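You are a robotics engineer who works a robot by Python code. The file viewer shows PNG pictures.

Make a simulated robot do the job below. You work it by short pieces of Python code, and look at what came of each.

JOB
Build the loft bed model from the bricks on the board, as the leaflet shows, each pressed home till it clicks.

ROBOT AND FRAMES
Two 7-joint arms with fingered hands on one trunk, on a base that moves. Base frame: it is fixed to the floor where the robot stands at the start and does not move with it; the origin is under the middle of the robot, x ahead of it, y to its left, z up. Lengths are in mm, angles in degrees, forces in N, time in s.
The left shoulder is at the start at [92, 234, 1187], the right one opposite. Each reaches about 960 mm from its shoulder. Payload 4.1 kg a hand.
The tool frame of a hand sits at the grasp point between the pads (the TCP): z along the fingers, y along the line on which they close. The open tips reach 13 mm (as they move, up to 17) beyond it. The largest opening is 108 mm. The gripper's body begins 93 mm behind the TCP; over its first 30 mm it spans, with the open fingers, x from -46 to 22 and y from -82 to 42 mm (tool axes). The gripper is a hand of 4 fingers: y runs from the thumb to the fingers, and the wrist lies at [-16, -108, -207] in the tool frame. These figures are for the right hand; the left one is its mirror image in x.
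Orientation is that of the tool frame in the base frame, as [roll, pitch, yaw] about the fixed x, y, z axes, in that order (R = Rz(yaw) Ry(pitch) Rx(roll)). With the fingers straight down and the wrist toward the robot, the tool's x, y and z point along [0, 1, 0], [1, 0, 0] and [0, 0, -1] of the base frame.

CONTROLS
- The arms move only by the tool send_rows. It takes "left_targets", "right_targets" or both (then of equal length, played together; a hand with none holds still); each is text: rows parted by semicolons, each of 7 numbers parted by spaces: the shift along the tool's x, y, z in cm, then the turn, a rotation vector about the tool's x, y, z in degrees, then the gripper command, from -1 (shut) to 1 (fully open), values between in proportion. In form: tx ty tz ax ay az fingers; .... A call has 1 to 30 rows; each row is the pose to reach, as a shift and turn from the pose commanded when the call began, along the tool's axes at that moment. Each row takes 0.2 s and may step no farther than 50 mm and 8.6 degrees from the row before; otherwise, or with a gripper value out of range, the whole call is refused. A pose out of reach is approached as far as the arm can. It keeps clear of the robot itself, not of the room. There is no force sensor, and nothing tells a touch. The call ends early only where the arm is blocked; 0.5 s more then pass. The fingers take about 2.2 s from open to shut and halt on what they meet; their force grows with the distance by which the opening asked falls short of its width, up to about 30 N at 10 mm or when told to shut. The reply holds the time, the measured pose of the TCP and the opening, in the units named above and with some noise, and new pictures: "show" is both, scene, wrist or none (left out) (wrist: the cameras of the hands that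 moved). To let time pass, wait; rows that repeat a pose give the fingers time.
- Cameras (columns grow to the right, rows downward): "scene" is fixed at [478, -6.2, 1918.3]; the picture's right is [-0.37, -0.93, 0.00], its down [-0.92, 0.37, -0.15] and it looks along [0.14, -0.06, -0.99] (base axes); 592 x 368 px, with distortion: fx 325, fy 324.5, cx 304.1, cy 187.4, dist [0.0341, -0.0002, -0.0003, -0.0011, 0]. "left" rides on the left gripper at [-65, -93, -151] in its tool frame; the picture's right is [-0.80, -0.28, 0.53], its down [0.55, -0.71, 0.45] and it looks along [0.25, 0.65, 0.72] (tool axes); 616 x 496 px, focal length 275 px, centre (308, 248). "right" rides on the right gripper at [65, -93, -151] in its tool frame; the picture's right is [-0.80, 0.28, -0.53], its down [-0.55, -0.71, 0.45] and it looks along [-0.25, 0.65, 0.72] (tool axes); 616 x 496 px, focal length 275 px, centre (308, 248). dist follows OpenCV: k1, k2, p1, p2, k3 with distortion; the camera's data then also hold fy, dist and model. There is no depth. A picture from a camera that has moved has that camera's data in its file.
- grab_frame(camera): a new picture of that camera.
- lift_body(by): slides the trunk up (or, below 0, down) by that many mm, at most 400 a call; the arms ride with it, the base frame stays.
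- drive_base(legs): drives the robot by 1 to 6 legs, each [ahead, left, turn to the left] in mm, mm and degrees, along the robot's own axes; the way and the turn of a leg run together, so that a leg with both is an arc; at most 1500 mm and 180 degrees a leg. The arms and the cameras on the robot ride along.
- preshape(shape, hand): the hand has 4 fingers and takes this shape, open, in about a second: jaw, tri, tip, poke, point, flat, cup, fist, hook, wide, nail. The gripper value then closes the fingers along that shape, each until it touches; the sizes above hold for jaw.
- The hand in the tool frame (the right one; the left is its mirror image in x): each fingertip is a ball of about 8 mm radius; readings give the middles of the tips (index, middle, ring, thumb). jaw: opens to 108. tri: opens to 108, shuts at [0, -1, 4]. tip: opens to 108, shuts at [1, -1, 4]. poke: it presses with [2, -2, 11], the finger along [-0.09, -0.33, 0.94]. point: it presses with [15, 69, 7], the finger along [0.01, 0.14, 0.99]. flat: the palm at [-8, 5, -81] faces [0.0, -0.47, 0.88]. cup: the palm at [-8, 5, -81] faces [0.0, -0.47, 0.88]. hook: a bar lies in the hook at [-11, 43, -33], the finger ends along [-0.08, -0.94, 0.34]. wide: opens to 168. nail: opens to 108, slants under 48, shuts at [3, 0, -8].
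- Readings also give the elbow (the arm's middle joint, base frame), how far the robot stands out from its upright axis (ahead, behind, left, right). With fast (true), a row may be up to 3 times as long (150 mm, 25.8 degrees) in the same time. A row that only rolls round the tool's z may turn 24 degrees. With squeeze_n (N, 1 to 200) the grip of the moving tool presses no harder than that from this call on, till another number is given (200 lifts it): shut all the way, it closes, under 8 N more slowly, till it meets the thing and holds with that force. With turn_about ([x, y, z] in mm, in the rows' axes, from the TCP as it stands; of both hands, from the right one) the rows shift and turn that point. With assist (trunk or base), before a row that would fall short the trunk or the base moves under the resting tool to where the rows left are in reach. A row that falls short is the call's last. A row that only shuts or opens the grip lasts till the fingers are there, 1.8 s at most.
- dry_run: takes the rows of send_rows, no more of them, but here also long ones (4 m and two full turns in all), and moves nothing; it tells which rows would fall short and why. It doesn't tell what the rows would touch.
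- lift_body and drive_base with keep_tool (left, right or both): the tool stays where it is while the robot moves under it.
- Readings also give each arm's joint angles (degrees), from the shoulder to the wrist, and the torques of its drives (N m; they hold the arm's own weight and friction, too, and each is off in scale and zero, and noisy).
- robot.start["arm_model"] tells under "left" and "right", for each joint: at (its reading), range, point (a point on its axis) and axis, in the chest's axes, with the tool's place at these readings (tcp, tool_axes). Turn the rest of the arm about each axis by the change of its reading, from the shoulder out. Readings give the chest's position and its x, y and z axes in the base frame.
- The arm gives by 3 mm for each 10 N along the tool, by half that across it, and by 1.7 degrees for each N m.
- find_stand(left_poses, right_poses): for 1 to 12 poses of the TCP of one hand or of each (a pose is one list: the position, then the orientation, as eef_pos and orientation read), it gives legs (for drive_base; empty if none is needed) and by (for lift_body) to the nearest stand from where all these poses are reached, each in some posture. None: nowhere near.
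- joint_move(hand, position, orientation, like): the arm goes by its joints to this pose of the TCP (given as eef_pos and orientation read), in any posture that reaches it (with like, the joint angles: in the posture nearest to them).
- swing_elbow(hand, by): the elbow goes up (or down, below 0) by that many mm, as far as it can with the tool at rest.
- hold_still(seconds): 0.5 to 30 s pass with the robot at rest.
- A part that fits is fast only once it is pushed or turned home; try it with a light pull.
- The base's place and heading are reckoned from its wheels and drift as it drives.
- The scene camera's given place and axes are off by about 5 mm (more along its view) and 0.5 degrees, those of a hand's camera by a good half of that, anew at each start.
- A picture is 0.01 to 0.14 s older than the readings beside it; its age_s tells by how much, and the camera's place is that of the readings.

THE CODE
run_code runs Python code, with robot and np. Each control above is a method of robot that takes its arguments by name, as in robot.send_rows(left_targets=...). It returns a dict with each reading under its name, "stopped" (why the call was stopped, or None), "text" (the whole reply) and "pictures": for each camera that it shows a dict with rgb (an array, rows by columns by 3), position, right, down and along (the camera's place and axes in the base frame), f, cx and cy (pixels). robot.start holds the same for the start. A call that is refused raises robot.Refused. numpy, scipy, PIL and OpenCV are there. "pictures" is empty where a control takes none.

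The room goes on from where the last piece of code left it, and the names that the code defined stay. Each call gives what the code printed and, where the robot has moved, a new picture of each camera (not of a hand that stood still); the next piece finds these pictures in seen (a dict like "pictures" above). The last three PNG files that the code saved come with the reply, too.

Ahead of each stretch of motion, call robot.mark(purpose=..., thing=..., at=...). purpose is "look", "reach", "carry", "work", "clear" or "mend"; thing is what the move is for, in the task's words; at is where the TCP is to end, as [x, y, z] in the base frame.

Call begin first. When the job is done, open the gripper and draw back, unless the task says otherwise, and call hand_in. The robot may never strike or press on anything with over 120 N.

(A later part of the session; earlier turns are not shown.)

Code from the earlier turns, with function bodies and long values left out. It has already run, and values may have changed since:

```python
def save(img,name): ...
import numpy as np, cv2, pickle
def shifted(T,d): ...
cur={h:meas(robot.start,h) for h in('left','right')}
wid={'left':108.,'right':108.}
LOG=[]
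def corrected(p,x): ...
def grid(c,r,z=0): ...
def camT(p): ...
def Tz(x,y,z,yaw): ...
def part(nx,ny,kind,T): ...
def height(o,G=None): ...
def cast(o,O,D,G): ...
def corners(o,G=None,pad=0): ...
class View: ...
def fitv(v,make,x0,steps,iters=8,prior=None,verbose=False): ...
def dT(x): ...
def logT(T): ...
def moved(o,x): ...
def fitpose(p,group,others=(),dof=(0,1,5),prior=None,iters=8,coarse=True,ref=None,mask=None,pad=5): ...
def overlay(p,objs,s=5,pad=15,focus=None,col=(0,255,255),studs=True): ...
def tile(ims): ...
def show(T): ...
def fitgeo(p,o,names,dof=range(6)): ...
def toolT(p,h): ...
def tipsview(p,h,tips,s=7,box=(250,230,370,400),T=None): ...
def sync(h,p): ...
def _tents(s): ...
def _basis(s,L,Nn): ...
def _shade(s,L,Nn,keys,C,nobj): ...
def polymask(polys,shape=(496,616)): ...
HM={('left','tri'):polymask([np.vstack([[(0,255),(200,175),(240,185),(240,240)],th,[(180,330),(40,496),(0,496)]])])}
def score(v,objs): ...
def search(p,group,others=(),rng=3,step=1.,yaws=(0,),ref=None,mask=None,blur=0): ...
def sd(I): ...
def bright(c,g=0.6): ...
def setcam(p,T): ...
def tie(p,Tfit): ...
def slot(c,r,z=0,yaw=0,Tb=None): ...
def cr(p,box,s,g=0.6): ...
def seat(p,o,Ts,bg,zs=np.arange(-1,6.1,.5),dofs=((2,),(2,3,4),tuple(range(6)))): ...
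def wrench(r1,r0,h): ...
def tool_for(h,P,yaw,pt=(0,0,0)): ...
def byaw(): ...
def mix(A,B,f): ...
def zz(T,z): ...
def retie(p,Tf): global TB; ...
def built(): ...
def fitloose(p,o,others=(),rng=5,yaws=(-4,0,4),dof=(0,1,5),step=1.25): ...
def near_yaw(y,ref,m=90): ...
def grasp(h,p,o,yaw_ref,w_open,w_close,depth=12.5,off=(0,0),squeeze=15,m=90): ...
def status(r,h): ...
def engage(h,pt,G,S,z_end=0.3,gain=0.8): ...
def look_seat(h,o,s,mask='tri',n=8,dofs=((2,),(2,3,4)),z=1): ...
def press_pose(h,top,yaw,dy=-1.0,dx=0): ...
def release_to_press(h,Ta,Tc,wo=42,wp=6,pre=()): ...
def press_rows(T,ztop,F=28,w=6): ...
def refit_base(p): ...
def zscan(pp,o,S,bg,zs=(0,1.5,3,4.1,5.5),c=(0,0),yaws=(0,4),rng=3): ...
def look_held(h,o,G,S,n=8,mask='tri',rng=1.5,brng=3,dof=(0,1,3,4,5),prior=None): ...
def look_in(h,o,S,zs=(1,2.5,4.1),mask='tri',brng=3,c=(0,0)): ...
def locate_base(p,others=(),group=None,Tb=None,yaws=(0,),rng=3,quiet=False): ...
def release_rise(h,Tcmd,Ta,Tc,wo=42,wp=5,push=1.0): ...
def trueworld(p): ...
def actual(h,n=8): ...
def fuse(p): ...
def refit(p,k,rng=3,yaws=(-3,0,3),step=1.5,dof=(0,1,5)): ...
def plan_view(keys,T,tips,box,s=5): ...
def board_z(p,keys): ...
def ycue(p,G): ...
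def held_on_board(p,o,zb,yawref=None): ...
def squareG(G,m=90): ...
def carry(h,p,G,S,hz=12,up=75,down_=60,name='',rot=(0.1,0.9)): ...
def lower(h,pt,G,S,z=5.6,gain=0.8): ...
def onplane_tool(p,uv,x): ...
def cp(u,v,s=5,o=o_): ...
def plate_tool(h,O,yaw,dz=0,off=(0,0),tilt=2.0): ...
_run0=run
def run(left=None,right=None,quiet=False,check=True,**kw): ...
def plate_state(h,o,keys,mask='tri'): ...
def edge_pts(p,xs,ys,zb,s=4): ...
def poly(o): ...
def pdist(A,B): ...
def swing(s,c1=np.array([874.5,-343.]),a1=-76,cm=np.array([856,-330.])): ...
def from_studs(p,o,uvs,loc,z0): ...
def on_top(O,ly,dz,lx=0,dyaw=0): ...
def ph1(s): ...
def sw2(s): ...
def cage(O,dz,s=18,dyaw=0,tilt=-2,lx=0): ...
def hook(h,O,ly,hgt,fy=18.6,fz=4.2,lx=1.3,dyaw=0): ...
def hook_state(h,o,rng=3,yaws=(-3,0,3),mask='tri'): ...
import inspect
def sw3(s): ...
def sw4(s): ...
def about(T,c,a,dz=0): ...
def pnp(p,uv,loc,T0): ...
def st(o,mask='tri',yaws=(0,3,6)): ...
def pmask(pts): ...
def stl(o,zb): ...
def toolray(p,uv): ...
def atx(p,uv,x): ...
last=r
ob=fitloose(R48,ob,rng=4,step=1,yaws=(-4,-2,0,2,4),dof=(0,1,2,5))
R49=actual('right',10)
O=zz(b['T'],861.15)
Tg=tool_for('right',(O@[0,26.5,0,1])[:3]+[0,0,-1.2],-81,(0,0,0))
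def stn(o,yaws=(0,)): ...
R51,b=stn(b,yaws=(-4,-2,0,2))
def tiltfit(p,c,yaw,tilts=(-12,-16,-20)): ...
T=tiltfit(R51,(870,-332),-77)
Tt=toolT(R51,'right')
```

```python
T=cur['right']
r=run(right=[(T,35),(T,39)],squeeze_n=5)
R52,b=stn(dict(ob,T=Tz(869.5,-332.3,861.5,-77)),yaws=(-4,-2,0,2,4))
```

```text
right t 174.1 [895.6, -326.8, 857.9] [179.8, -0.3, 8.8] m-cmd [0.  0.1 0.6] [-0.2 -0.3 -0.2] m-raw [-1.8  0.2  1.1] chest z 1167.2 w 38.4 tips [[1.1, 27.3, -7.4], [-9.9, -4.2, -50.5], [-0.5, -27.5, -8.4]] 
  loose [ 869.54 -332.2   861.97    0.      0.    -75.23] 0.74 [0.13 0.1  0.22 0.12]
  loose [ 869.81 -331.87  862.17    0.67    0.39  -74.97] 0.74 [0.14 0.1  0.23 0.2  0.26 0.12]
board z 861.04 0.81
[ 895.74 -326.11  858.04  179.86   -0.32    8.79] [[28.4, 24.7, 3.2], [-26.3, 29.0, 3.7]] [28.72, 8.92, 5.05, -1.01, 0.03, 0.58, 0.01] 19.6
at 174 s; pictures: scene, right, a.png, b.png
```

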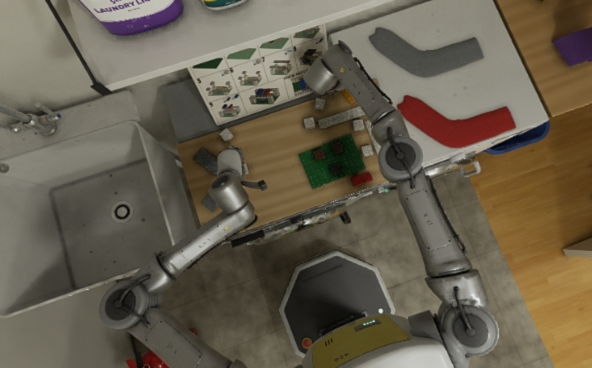

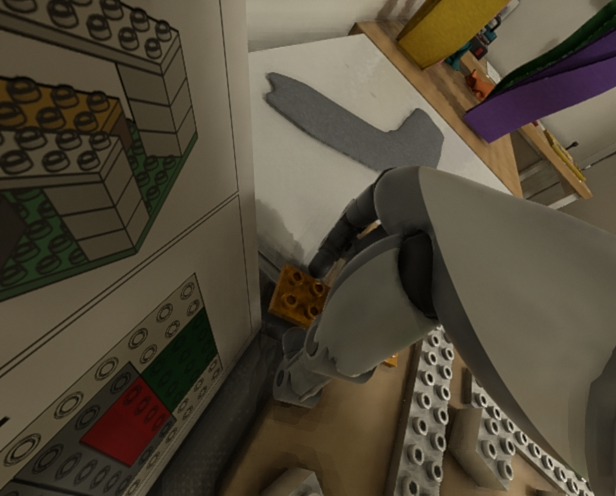

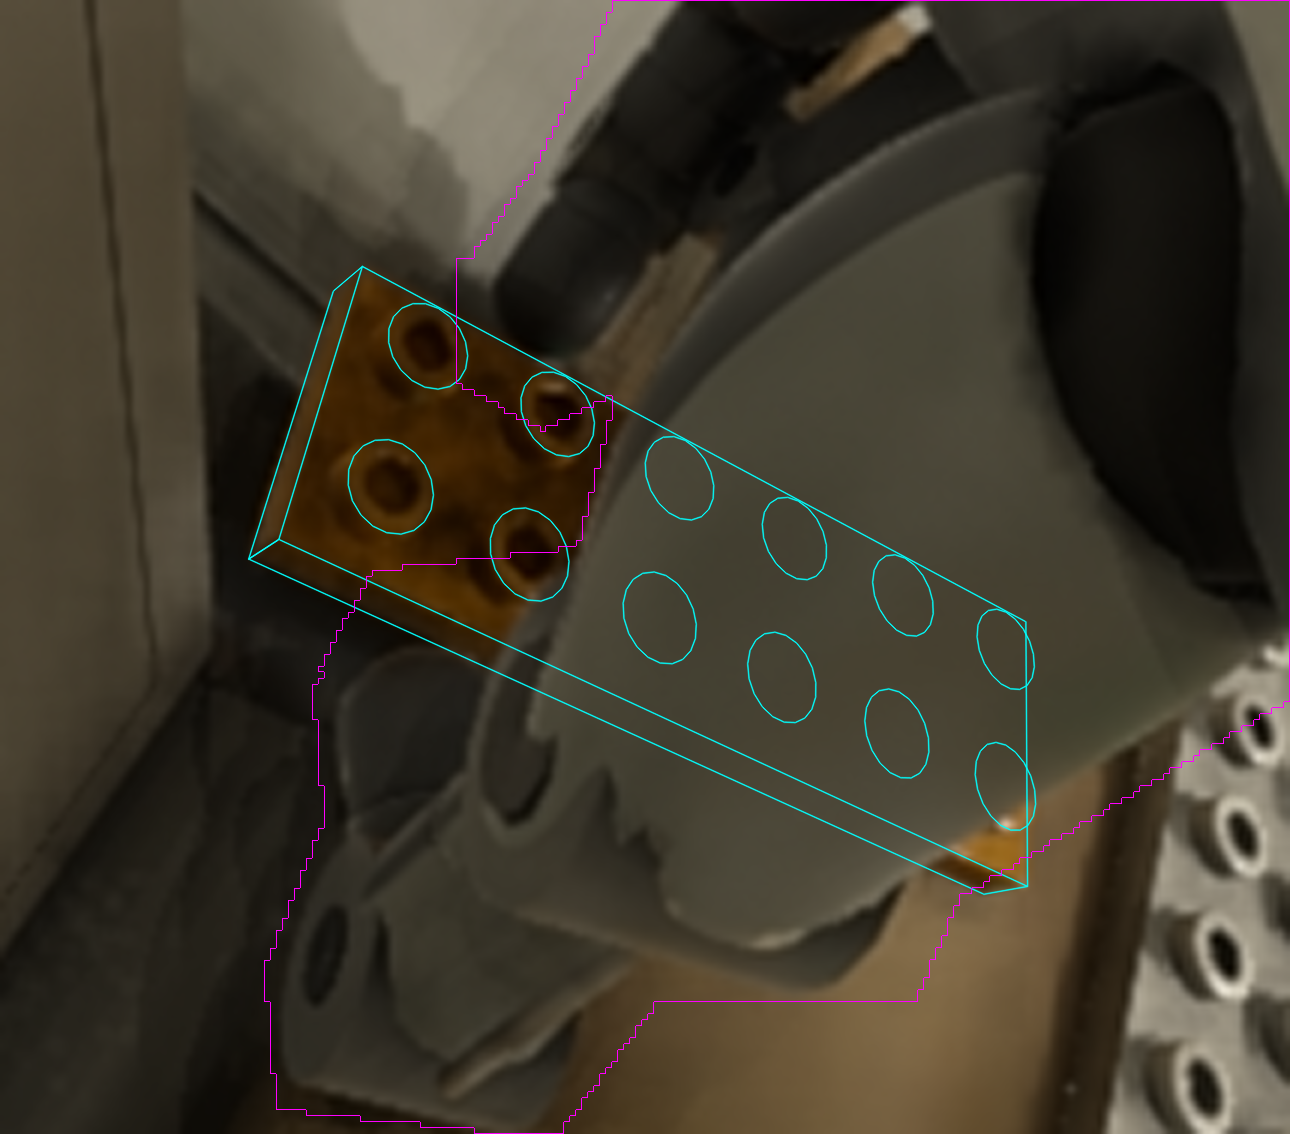

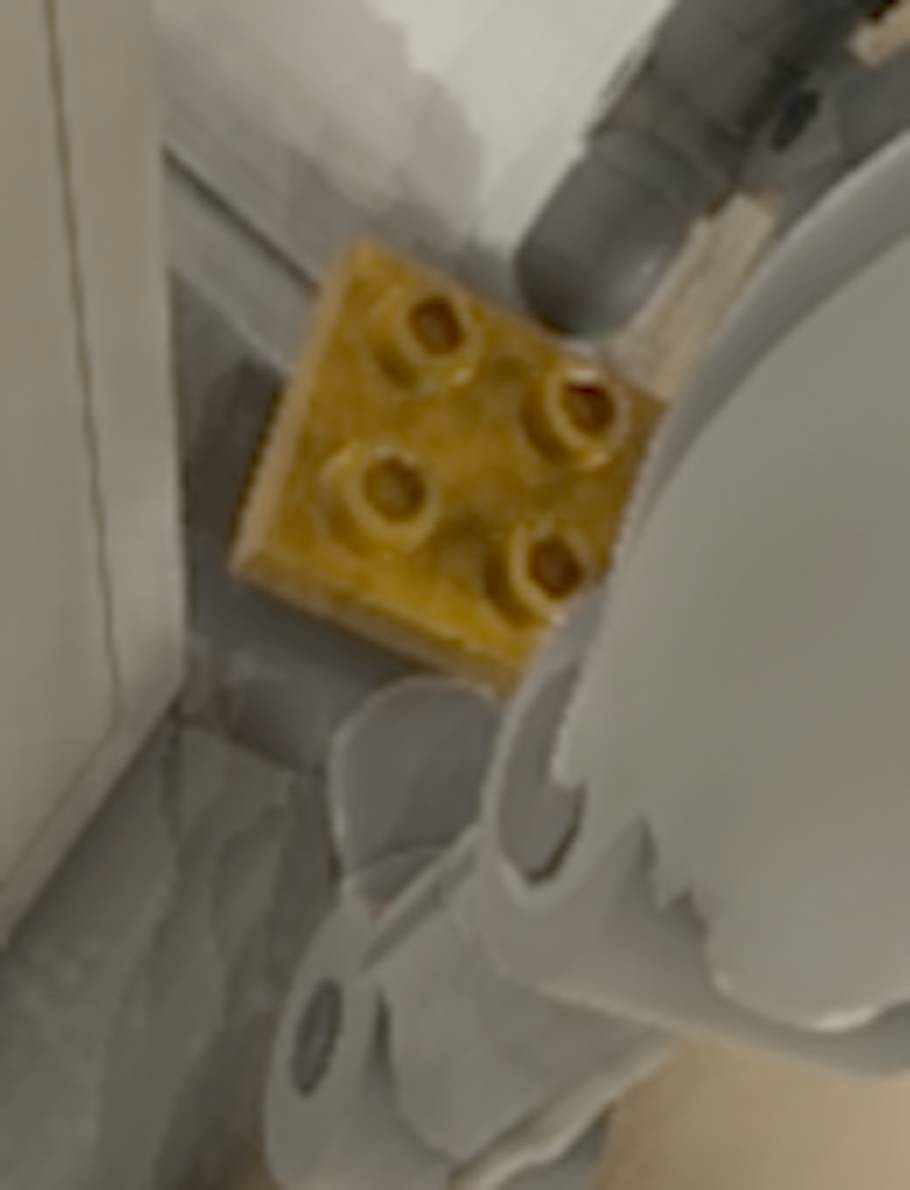

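```python
r=run(right=[(T,35.5),(T,32)],squeeze_n=5)
R53,b=stn(b,yaws=(-4,-2,0,2))
```

```text
right t 175.2 [895.1, -327.1, 858.0] [179.8, -0.3, 8.9] m-cmd [-0.5 -0.2  0.7] [-0.2 -0.3 -0.1] m-raw [-2.3 -0.1  1.2] chest z 1167.2 w 30.9 tips [[1.3, 23.9, -6.6], [-9.3, -4.1, -51.0], [0.3, -24.1, -8.8]] 
  loose [ 869.68 -332.72  861.15    0.68    0.39  -74.52] 0.75 [0.12 0.09 0.2  0.11]
  loose [ 869.55 -332.88  861.28    0.1     0.03  -74.66] 0.76 [0.12 0.1  0.21 0.22 0.25 0.11]
board z 861.18 0.83
[ 895.27 -326.41  858.15  179.85   -0.31    8.86] [[24.4, 25.1, 3.5], [-23.4, 29.5, 5.5]] [28.94, 9.12, 5.42, -0.64, 0.06, 0.02, 0.13] 19.7
at 175 s; pictures: scene, right, a.png, b.png
```

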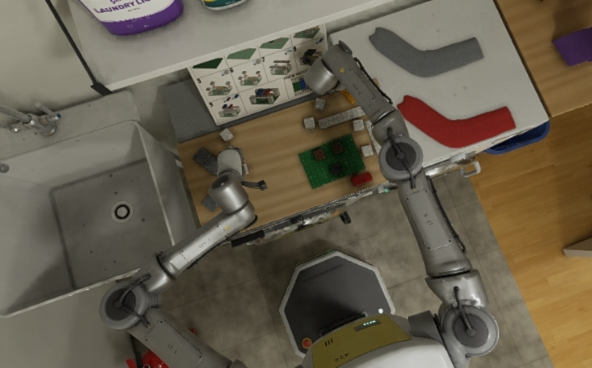

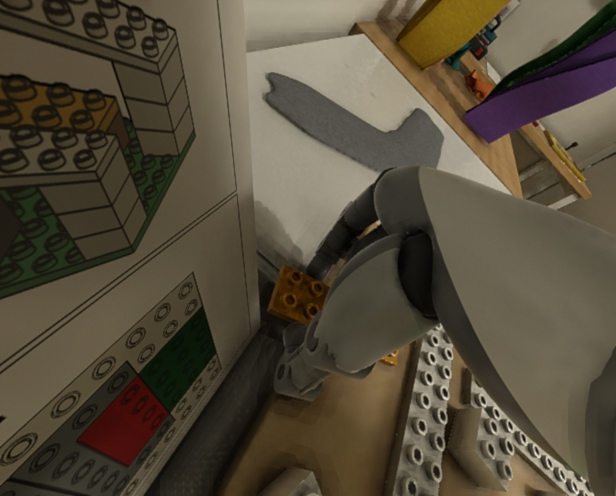

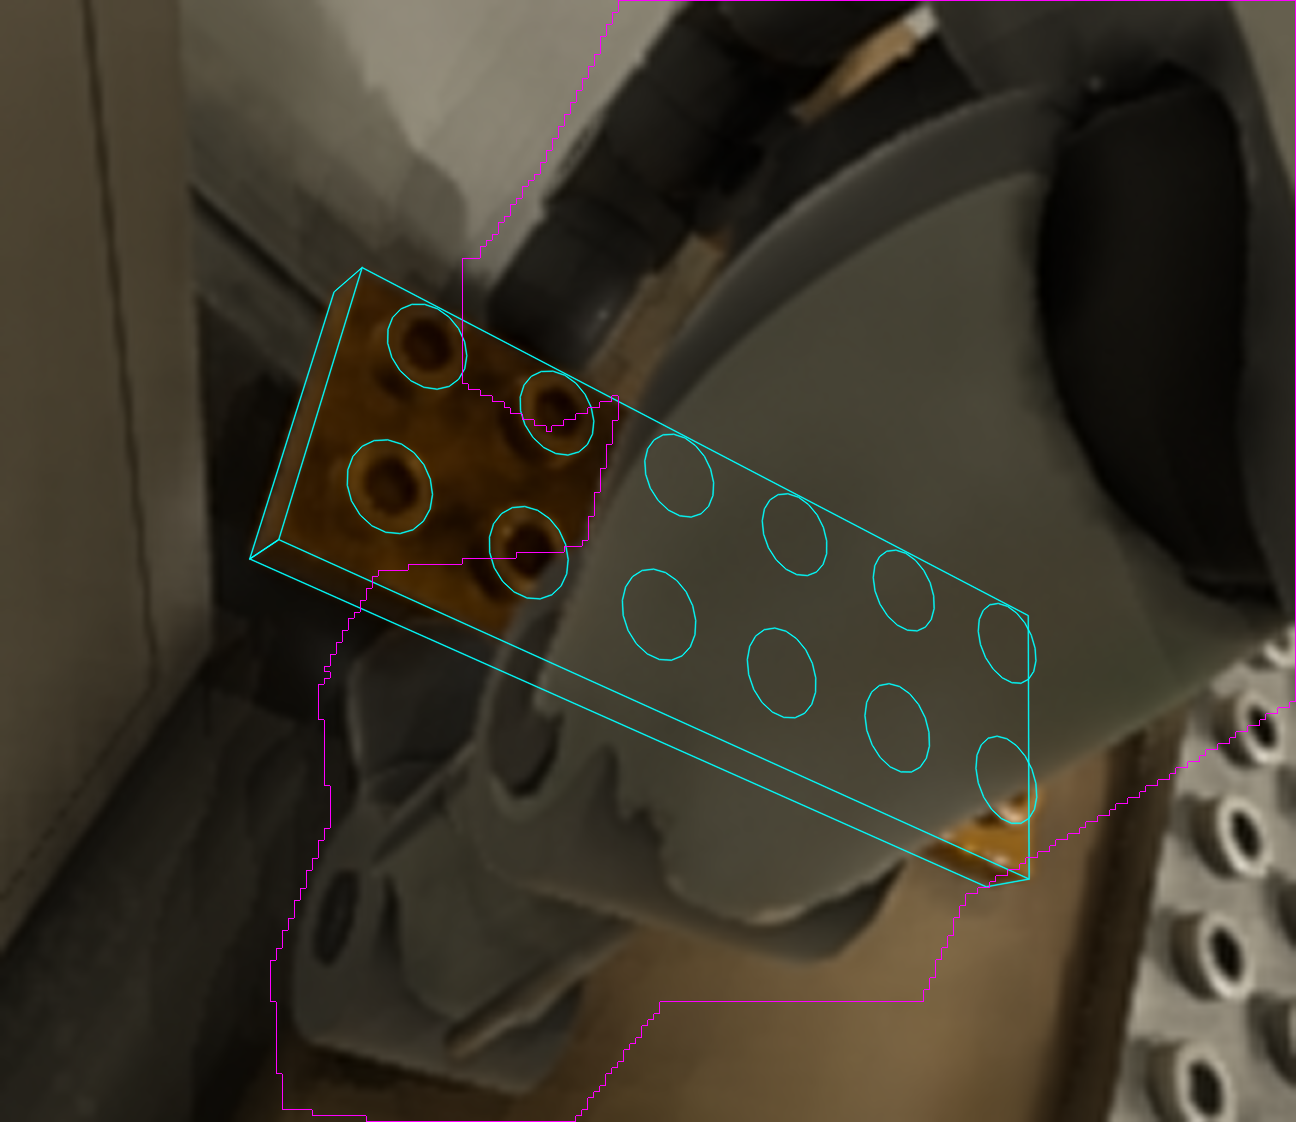

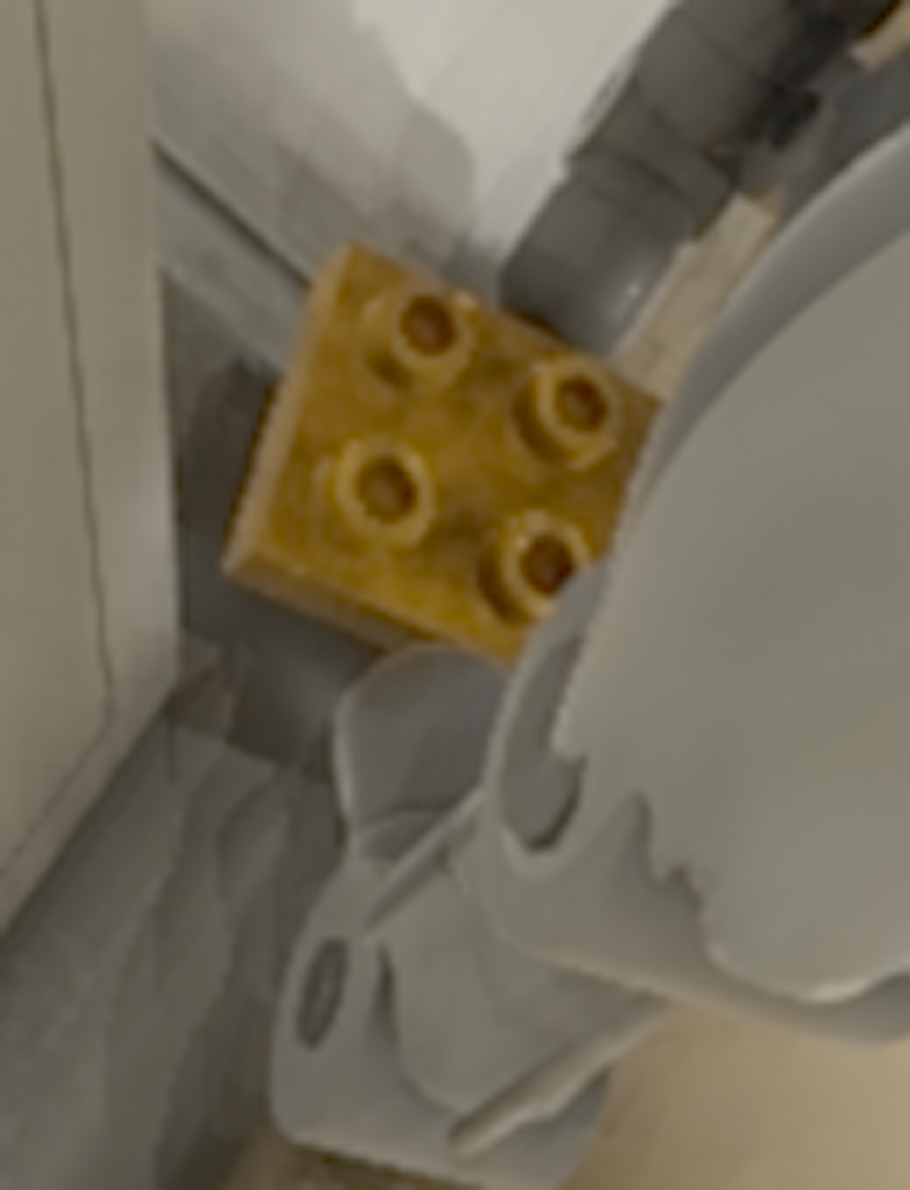

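```python
r=run(right=[(T,28)],squeeze_n=5)
R54,b54=stn(b,yaws=(-4,-2,0,2))
```

```text
right t 176.1 [895.6, -326.5, 861.7] [179.6, -0.3, 8.8] m-cmd [0.  0.4 4.4] [-0.3 -0.4 -0.2] m-raw [-1.8  0.5  4.9] chest z 1167.3 w 26.6 tips [[1.6, 18.8, -8.4], [-9.5, -4.3, -54.6], [0.0, -21.0, -10.3]] 
  loose [ 872.32 -333.21  860.82    0.1     0.03  -72.51] 0.3 [0.32 0.19 0.47 0.36]
  loose [ 871.4  -332.64  865.62  -10.19    6.07  -74.45] 0.41 [0.31 0.18 0.5  0.57 0.61 0.33]
board z 862.04 0.82
[ 896.25 -326.39  860.96  179.68   -0.31    8.8 ] [[18.9, 23.5, 10.2], [-20.8, 27.0, 8.3]] [26.16, 7.76, 5.07, -0.53, 0.41, 0.35, 0.05] 19.6
at 176 s; pictures: scene, right, a.png, b.png
```

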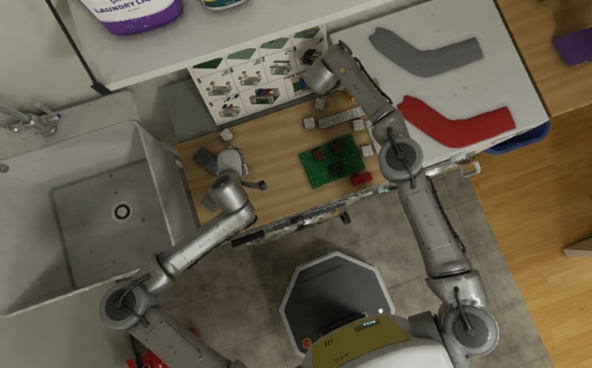

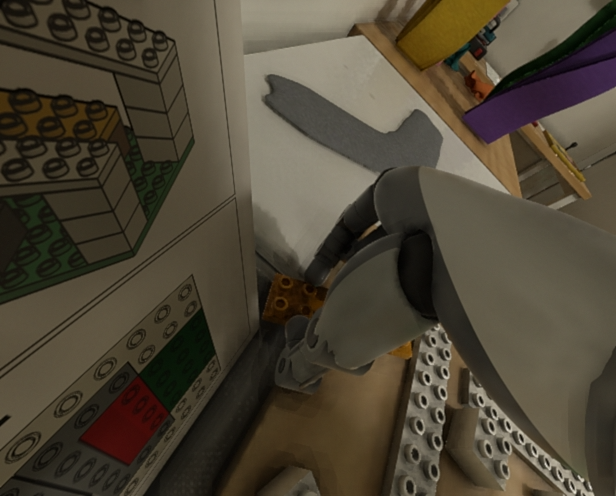

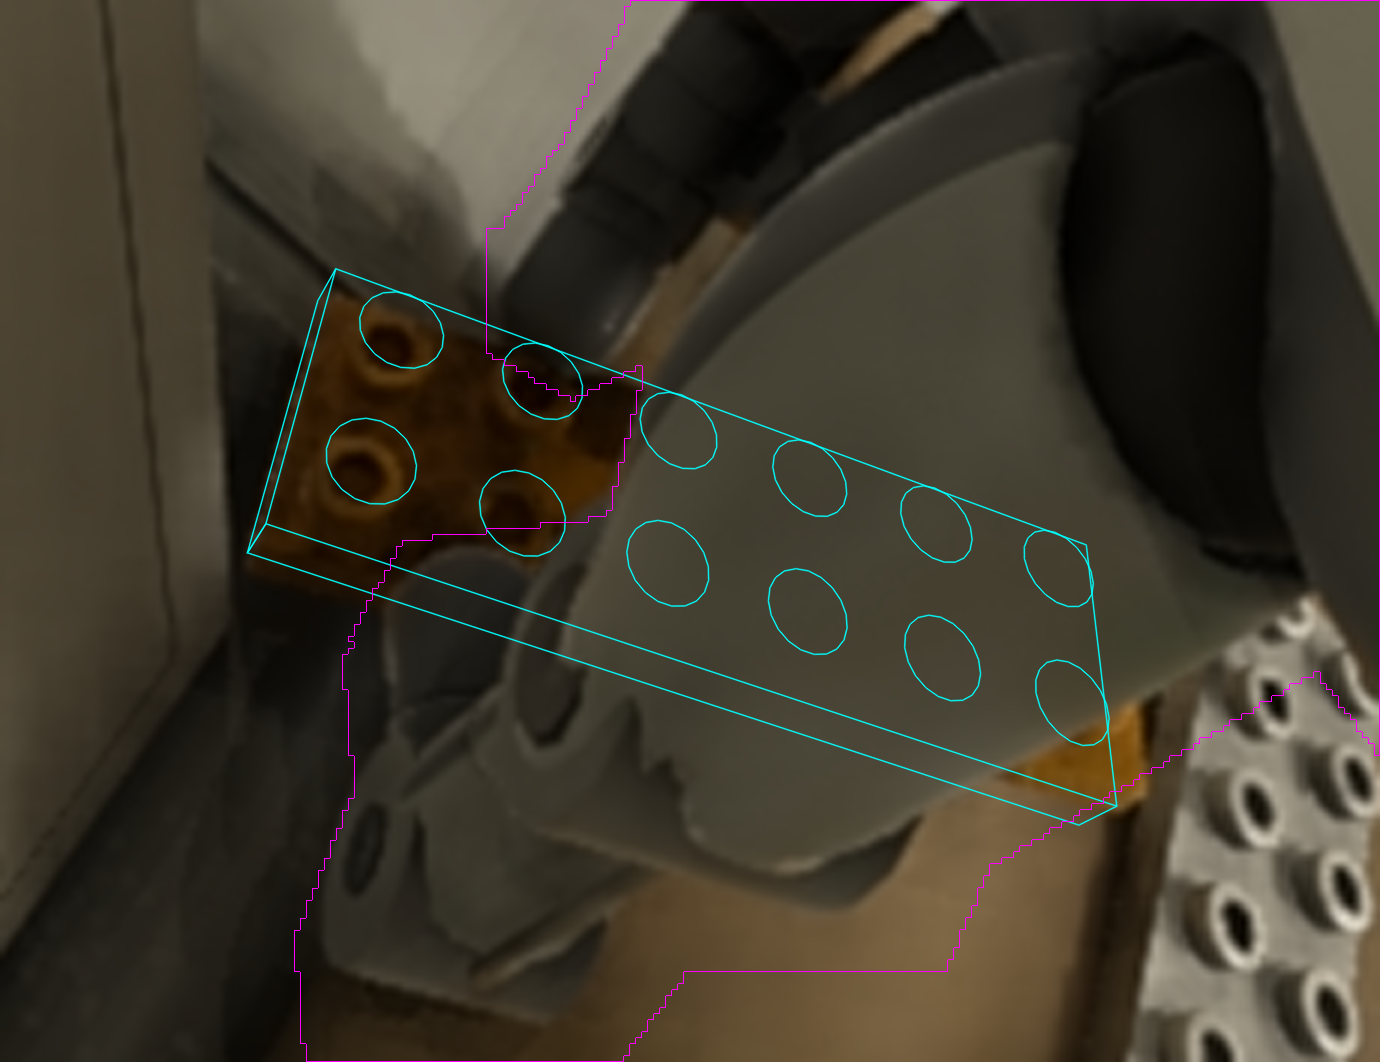

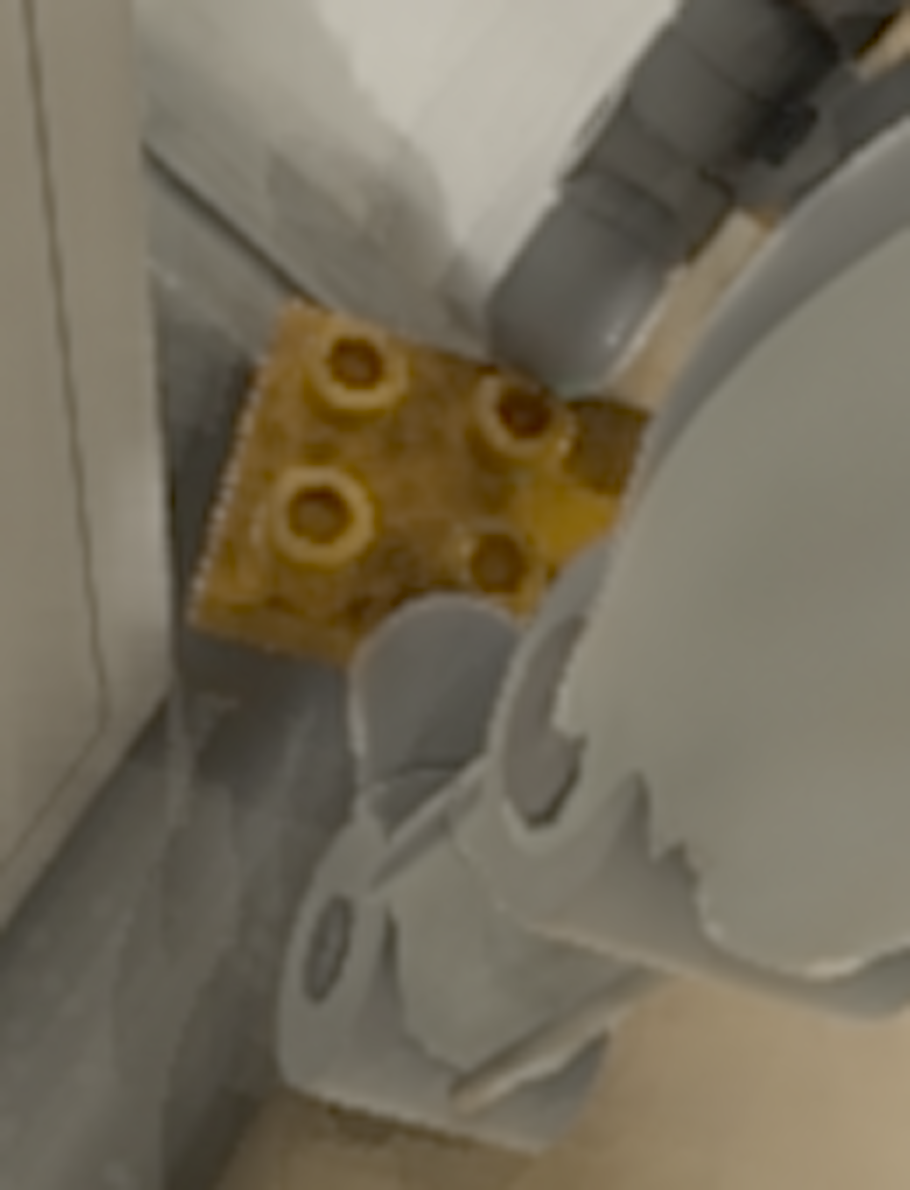

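```python
ds=[e[1] for e in LOG]
for e in LOG:
    d=e[1]
    for h in e[0]:
        tp=np.array(d[h+'_fingertips']); D=tp[0,1]-tp[3,1]
        if d['clock']<100: print(h[0],d['clock'],d[h+'_eef_pos'],round(d[h+'_orientation'][2]),'w',d[h+'_grip_width'],'D',round(D,1),'ring',tp[2,2],d[h+'_joint torques'])
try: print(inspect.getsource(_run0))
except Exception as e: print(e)
print(type(LOG[5][0]['left']) if 'left' in LOG[5][0] else LOG[5][0].keys())
```

```text
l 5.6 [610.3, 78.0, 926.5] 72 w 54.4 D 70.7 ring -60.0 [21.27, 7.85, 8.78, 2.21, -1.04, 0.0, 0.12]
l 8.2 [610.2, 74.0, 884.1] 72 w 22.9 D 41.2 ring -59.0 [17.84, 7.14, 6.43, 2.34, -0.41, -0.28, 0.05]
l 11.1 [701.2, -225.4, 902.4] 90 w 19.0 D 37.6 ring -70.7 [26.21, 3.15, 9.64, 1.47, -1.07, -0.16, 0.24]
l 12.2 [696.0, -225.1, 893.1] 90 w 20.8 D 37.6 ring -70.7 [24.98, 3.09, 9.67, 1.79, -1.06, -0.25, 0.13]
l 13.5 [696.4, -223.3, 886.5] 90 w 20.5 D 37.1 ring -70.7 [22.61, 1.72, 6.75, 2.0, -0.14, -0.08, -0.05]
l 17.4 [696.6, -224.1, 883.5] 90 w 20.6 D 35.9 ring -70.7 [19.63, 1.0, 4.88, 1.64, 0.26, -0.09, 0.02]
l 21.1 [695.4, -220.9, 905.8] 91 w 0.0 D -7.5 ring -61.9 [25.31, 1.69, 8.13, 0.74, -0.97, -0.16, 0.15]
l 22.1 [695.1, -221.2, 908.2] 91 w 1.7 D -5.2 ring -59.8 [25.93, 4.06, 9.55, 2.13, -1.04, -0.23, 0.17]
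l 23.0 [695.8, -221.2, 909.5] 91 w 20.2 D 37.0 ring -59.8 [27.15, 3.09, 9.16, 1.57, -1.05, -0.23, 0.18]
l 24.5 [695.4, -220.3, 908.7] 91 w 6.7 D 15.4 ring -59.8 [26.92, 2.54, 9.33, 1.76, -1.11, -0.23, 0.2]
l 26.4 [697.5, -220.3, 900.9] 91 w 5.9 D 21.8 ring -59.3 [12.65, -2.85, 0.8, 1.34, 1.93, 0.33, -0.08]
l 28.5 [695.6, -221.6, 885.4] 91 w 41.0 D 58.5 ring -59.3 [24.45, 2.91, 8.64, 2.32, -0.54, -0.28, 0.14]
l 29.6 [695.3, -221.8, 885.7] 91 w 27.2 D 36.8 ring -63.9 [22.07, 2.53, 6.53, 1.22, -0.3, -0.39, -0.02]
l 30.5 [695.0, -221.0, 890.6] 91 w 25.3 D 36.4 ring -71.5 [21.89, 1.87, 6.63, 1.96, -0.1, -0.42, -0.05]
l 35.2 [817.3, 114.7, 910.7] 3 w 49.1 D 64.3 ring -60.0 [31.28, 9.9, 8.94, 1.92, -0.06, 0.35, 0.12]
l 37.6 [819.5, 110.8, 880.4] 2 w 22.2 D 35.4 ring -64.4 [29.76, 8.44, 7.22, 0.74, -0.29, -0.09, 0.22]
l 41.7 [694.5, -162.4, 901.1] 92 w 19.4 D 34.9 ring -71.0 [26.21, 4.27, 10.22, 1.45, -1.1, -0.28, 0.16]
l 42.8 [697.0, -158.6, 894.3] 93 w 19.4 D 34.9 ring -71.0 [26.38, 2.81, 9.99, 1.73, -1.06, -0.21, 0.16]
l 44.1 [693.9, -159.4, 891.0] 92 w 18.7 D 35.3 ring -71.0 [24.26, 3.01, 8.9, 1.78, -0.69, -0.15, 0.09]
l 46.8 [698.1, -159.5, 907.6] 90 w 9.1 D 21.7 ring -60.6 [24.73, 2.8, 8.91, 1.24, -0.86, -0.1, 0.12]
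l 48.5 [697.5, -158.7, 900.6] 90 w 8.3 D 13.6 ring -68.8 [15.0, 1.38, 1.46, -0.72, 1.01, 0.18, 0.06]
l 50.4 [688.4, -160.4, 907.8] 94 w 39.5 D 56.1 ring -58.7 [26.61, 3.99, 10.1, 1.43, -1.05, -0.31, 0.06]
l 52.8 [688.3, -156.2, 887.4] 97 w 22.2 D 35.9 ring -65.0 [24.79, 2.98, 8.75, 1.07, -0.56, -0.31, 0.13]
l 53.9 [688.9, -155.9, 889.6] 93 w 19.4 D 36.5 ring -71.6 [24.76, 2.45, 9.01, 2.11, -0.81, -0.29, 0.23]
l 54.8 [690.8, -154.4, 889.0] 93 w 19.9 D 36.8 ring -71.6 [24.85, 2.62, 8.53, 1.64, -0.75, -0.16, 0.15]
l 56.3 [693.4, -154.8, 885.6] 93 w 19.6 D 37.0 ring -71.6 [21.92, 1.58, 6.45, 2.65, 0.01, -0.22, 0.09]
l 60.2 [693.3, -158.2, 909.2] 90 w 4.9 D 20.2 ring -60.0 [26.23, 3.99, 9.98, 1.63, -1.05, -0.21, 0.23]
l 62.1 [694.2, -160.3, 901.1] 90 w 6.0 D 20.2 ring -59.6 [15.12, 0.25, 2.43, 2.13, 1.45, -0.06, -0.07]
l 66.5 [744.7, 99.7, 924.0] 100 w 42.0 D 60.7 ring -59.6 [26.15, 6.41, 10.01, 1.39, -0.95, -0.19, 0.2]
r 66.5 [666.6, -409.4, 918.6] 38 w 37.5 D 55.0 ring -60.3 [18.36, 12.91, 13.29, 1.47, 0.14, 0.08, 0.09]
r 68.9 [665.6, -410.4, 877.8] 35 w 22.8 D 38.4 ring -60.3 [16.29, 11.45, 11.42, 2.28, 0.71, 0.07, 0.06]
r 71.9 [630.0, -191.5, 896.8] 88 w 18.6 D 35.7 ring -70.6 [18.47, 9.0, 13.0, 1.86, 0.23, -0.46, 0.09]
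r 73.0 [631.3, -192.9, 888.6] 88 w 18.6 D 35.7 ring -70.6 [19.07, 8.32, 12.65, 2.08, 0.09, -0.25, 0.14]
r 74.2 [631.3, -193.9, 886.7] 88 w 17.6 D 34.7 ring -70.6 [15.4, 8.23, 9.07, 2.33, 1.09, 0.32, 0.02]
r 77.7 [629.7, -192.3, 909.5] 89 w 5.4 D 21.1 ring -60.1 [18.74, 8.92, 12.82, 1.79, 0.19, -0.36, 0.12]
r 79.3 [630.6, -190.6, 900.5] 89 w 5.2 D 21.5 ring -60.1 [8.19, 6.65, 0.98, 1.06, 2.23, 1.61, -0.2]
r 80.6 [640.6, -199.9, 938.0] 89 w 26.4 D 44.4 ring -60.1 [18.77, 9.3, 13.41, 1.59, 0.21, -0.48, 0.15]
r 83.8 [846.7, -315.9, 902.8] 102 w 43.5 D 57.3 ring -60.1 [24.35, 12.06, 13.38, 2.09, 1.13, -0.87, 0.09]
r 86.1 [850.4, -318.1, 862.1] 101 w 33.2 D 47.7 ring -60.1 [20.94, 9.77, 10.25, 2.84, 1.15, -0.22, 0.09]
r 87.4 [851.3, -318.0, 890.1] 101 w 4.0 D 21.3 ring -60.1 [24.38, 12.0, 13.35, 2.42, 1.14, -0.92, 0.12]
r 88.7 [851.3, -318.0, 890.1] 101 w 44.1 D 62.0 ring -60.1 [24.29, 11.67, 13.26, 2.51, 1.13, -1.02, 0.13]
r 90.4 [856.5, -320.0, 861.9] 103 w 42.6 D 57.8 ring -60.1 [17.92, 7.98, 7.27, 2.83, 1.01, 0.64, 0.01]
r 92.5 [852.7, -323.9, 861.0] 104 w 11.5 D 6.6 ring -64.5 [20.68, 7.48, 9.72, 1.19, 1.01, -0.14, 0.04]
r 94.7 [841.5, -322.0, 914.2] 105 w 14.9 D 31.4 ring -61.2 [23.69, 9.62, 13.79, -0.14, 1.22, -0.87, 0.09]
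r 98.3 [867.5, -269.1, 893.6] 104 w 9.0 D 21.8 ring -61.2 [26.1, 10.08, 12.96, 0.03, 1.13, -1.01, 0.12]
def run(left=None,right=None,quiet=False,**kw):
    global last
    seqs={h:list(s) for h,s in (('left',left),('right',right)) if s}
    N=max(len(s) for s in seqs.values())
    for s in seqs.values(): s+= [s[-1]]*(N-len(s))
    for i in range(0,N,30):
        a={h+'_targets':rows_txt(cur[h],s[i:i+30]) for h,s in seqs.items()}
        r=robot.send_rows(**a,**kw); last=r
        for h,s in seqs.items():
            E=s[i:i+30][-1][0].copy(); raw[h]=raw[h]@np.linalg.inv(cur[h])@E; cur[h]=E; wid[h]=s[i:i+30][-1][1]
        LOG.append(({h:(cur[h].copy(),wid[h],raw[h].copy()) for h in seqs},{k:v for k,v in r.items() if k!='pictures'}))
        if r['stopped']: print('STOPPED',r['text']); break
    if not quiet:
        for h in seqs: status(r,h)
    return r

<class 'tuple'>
at 176 s; pictures: none, as the robot has not moved
```

```python
T=cur['right']; Tn=tool_for('right',[894,-328,910],-80,(0,0,0))
robot.mark(purpose='mend',thing='orange plate',at=list(Tn[:3,3]))
r=run(right=[(zz(T,862),28),(zz(T,866),28),(zz(T,871),28),(zz(T,880),28),(zz(mix(T,Tn,.4),892),36),(zz(mix(T,Tn,.8),904),46),(Tn,56)],squeeze_n=15)
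r=robot.preshape(shape='tri',hand='right'); print(r['stopped'],r['right_eef_pos'],r['right_grip_width'],r['right_fingertips']); last=r; wid['right']=108
R55=actual('right',10); R55['hand']=HM['right','wide']
ob=fitloose(R55,dict(ob,T=Tz(869.5,-332.5,861.3,-75)),rng=4,step=1,yaws=(-4,-2,0,2,4),dof=(0,1,2,5)); zb=board_z(R55,['W6','RA'])
print(show(toolT(R55,'right')),show(cur['right']))
save(overlay(R55,[ob],s=6,pad=40),'a.png')
```

```text
right t 178.0 [894.0, -326.4, 910.6] [179.8, -0.3, 9.6] m-cmd [0.  1.6 0.6] [-0.1 -0.3 -0.4] m-raw [-1.8  1.6  1.2] chest z 1167.2 w 53.4 tips [[-0.5, 34.9, -3.4], [-8.4, -4.4, -51.3], [-2.6, -35.3, -5.1]] 
None [893.8, -326.6, 910.6] 101.3 [[9.0, 59.9, 4.2], [-10.4, 55.8, 4.1], [-26.7, -7.5, -60.4], [-7.4, -58.9, 2.4]]
  loose [ 872.02 -331.35  861.82    0.      0.    -71.76] 0.75 [0.07 0.07 0.15 0.08]
board z 863.01 0.82
[ 893.6  -326.5   911.28  179.81   -0.29    9.66] [ 894. -328.  910.  180.    0.   10.]
at 179 s; pictures: scene, right, a.png
```

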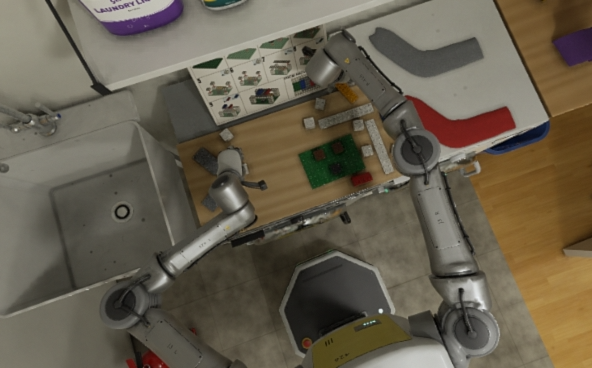

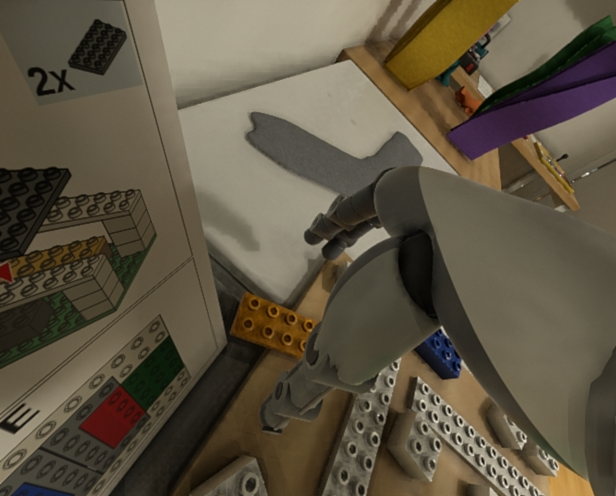

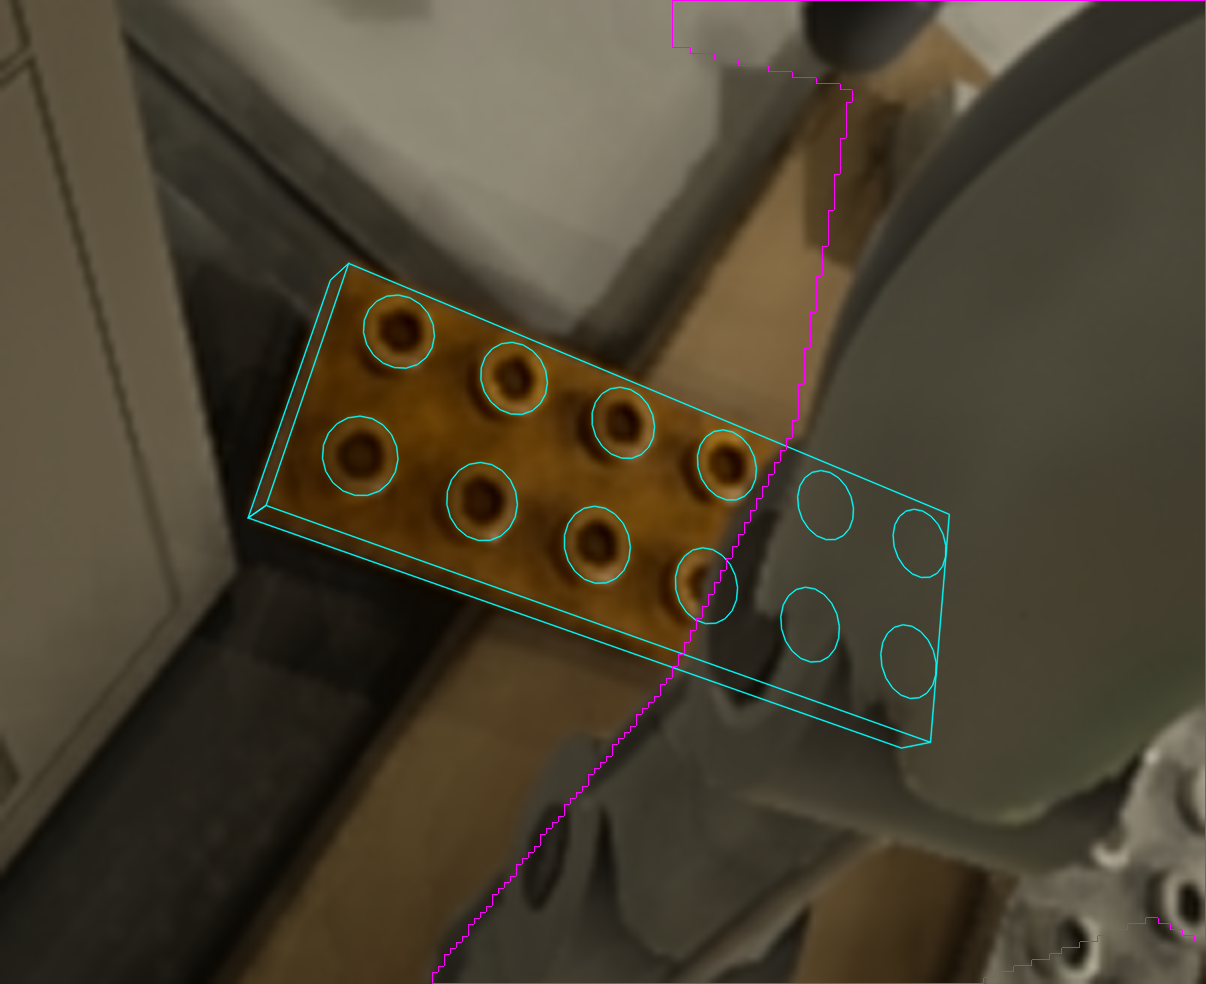

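```python
sync('right',R55); O=zz(ob['T'],861.3)
Tg=tool_for('right',(O@[0,28,0,1])[:3]+[0,0,1.2],-81.5,(0,0,0))@dT([0,0,0,-2.0,0,0]); print(show(Tg),(Tg@[-2,-29,3,1])[:3])
robot.mark(purpose='mend',thing='orange plate',at=list(Tg[:3,3]))
T=cur['right']; zs=[910,908,905,902,899,895,890,882,874]; ws=[95,85,75,65,55,45,42,42,42]
seq=[(zz(mix(T,Tg,min(1,(i+1)/6)),z),w) for i,(z,w) in enumerate(zip(zs,ws))]+[(zz(Tg,Tg[2,3]+5),42),(zz(Tg,Tg[2,3]+1.5),42),(Tg,42),(Tg,38)]
r=run(right=seq,squeeze_n=15)
R56,b=st(ob,mask='open',yaws=(-8,-6,-4,-2,0,2)); print(last['right_joint angles'])
```

```text
[ 898.61 -322.58  862.5   178.      0.      8.5 ] [ 892.36 -294.32  858.49]
right t 182.3 [899.8, -323.5, 862.9] [178.2, 0.1, 8.7] m-cmd [ 1.2 -0.9  0.4] [0.2 0.1 0.2] m-raw [-0.7  0.5  2.3] chest z 1168.3 w 37.7 tips [[9.0, 26.5, 3.8], [-8.6, 26.9, 3.4], [-2.0, -25.0, 3.6]] 
  loose [ 871.09 -332.11  861.82    0.      0.    -70.51] 0.7 [0.21 0.15 0.3  0.19]
  loose [ 871.19 -331.92  862.16   -0.01    0.18  -70.42] 0.68 [0.23 0.14 0.37 0.37 0.37 0.23]
board z 861.57 0.86
[ 900.06 -323.57  863.97  178.2     0.08    8.65] [[29.6, 33.8, -1.1], [26.7, 16.4, -0.6], [-23.0, 32.7, -2.6]] [26.0, 7.43, 3.92, -0.56, 0.31, 0.19, 0.04]
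[83.9, 21.1, -86.8, 12.3, -116.0, 82.6, -86.8]
at 182 s; pictures: scene, right, a.png
```

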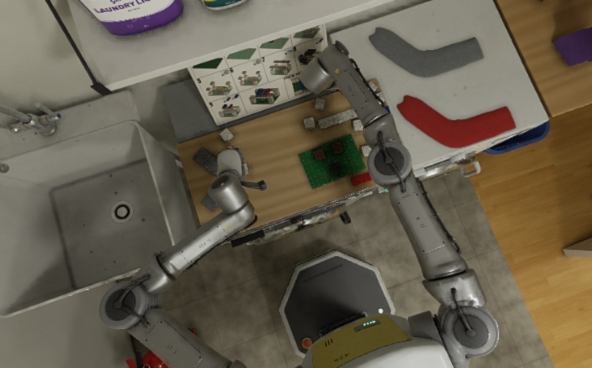

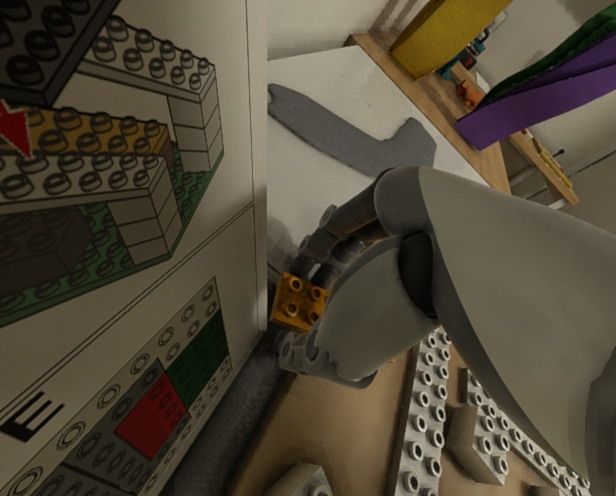

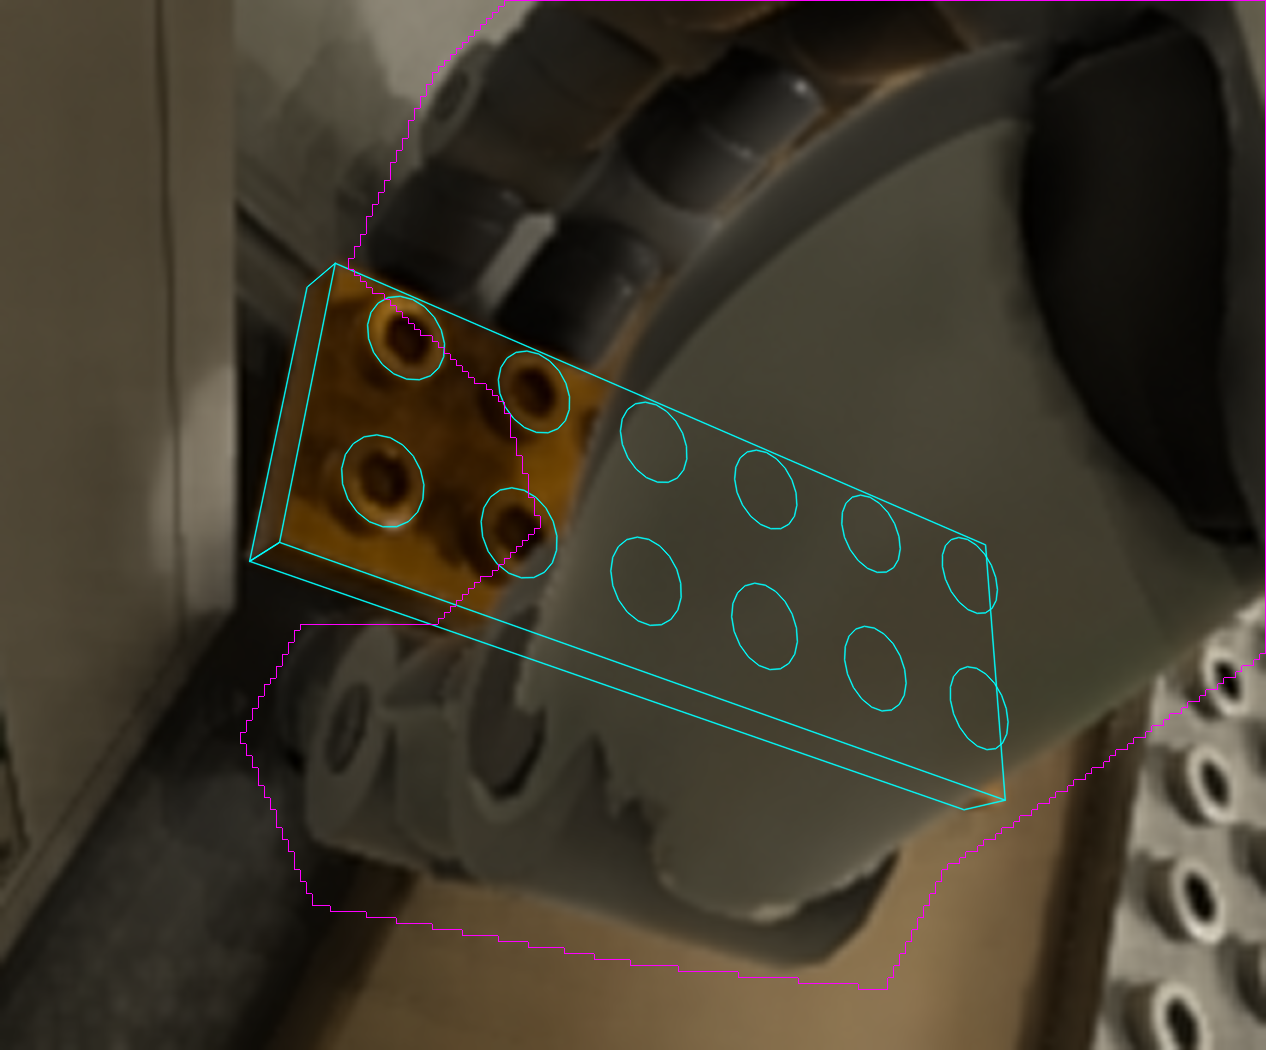

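```python
T=shifted(cur['right'],[-0.5,0,0.3])
r=run(right=[(T,34.5),(T,31)],squeeze_n=15)
R57,b=st(b,mask='tri',yaws=(-10,-8,-6,-4,-2,0)); print(last['right_fingertips'])
```

```text
right t 183.3 [899.0, -323.7, 861.7] [178.1, 0.1, 8.6] m-cmd [ 0.9 -1.1 -1.1] [0.1 0.1 0.1] m-raw [-1.   0.3  0.8] chest z 1168.3 w 25.3 tips [[9.6, 18.5, 4.5], [-9.4, 18.9, 2.8], [0.0, -13.5, 0.8]] 
  loose [ 871.6  -328.06  860.71   -0.03    0.18  -77.4 ] 0.11 [0.72 0.43 0.95 0.72]
  loose [ 874.62 -323.89  856.88   11.03    5.38  -78.7 ] 0.26 [0.57 0.33 0.73 0.72 0.95 0.56]
board z 860.85 0.85
[ 898.96 -323.59  861.78  178.08    0.06    8.59] [[23.4, 32.6, -3.1], [22.6, 14.3, 2.2], [-9.3, 24.6, -2.0]] [28.27, 8.36, 4.51, -0.62, 0.39, 0.16, 0.03]
[[9.6, 18.5, 4.5], [-9.4, 18.9, 2.8], [-27.2, -6.8, -67.4], [0.0, -13.5, 0.8]]
at 183 s; pictures: scene, right, a.png
```

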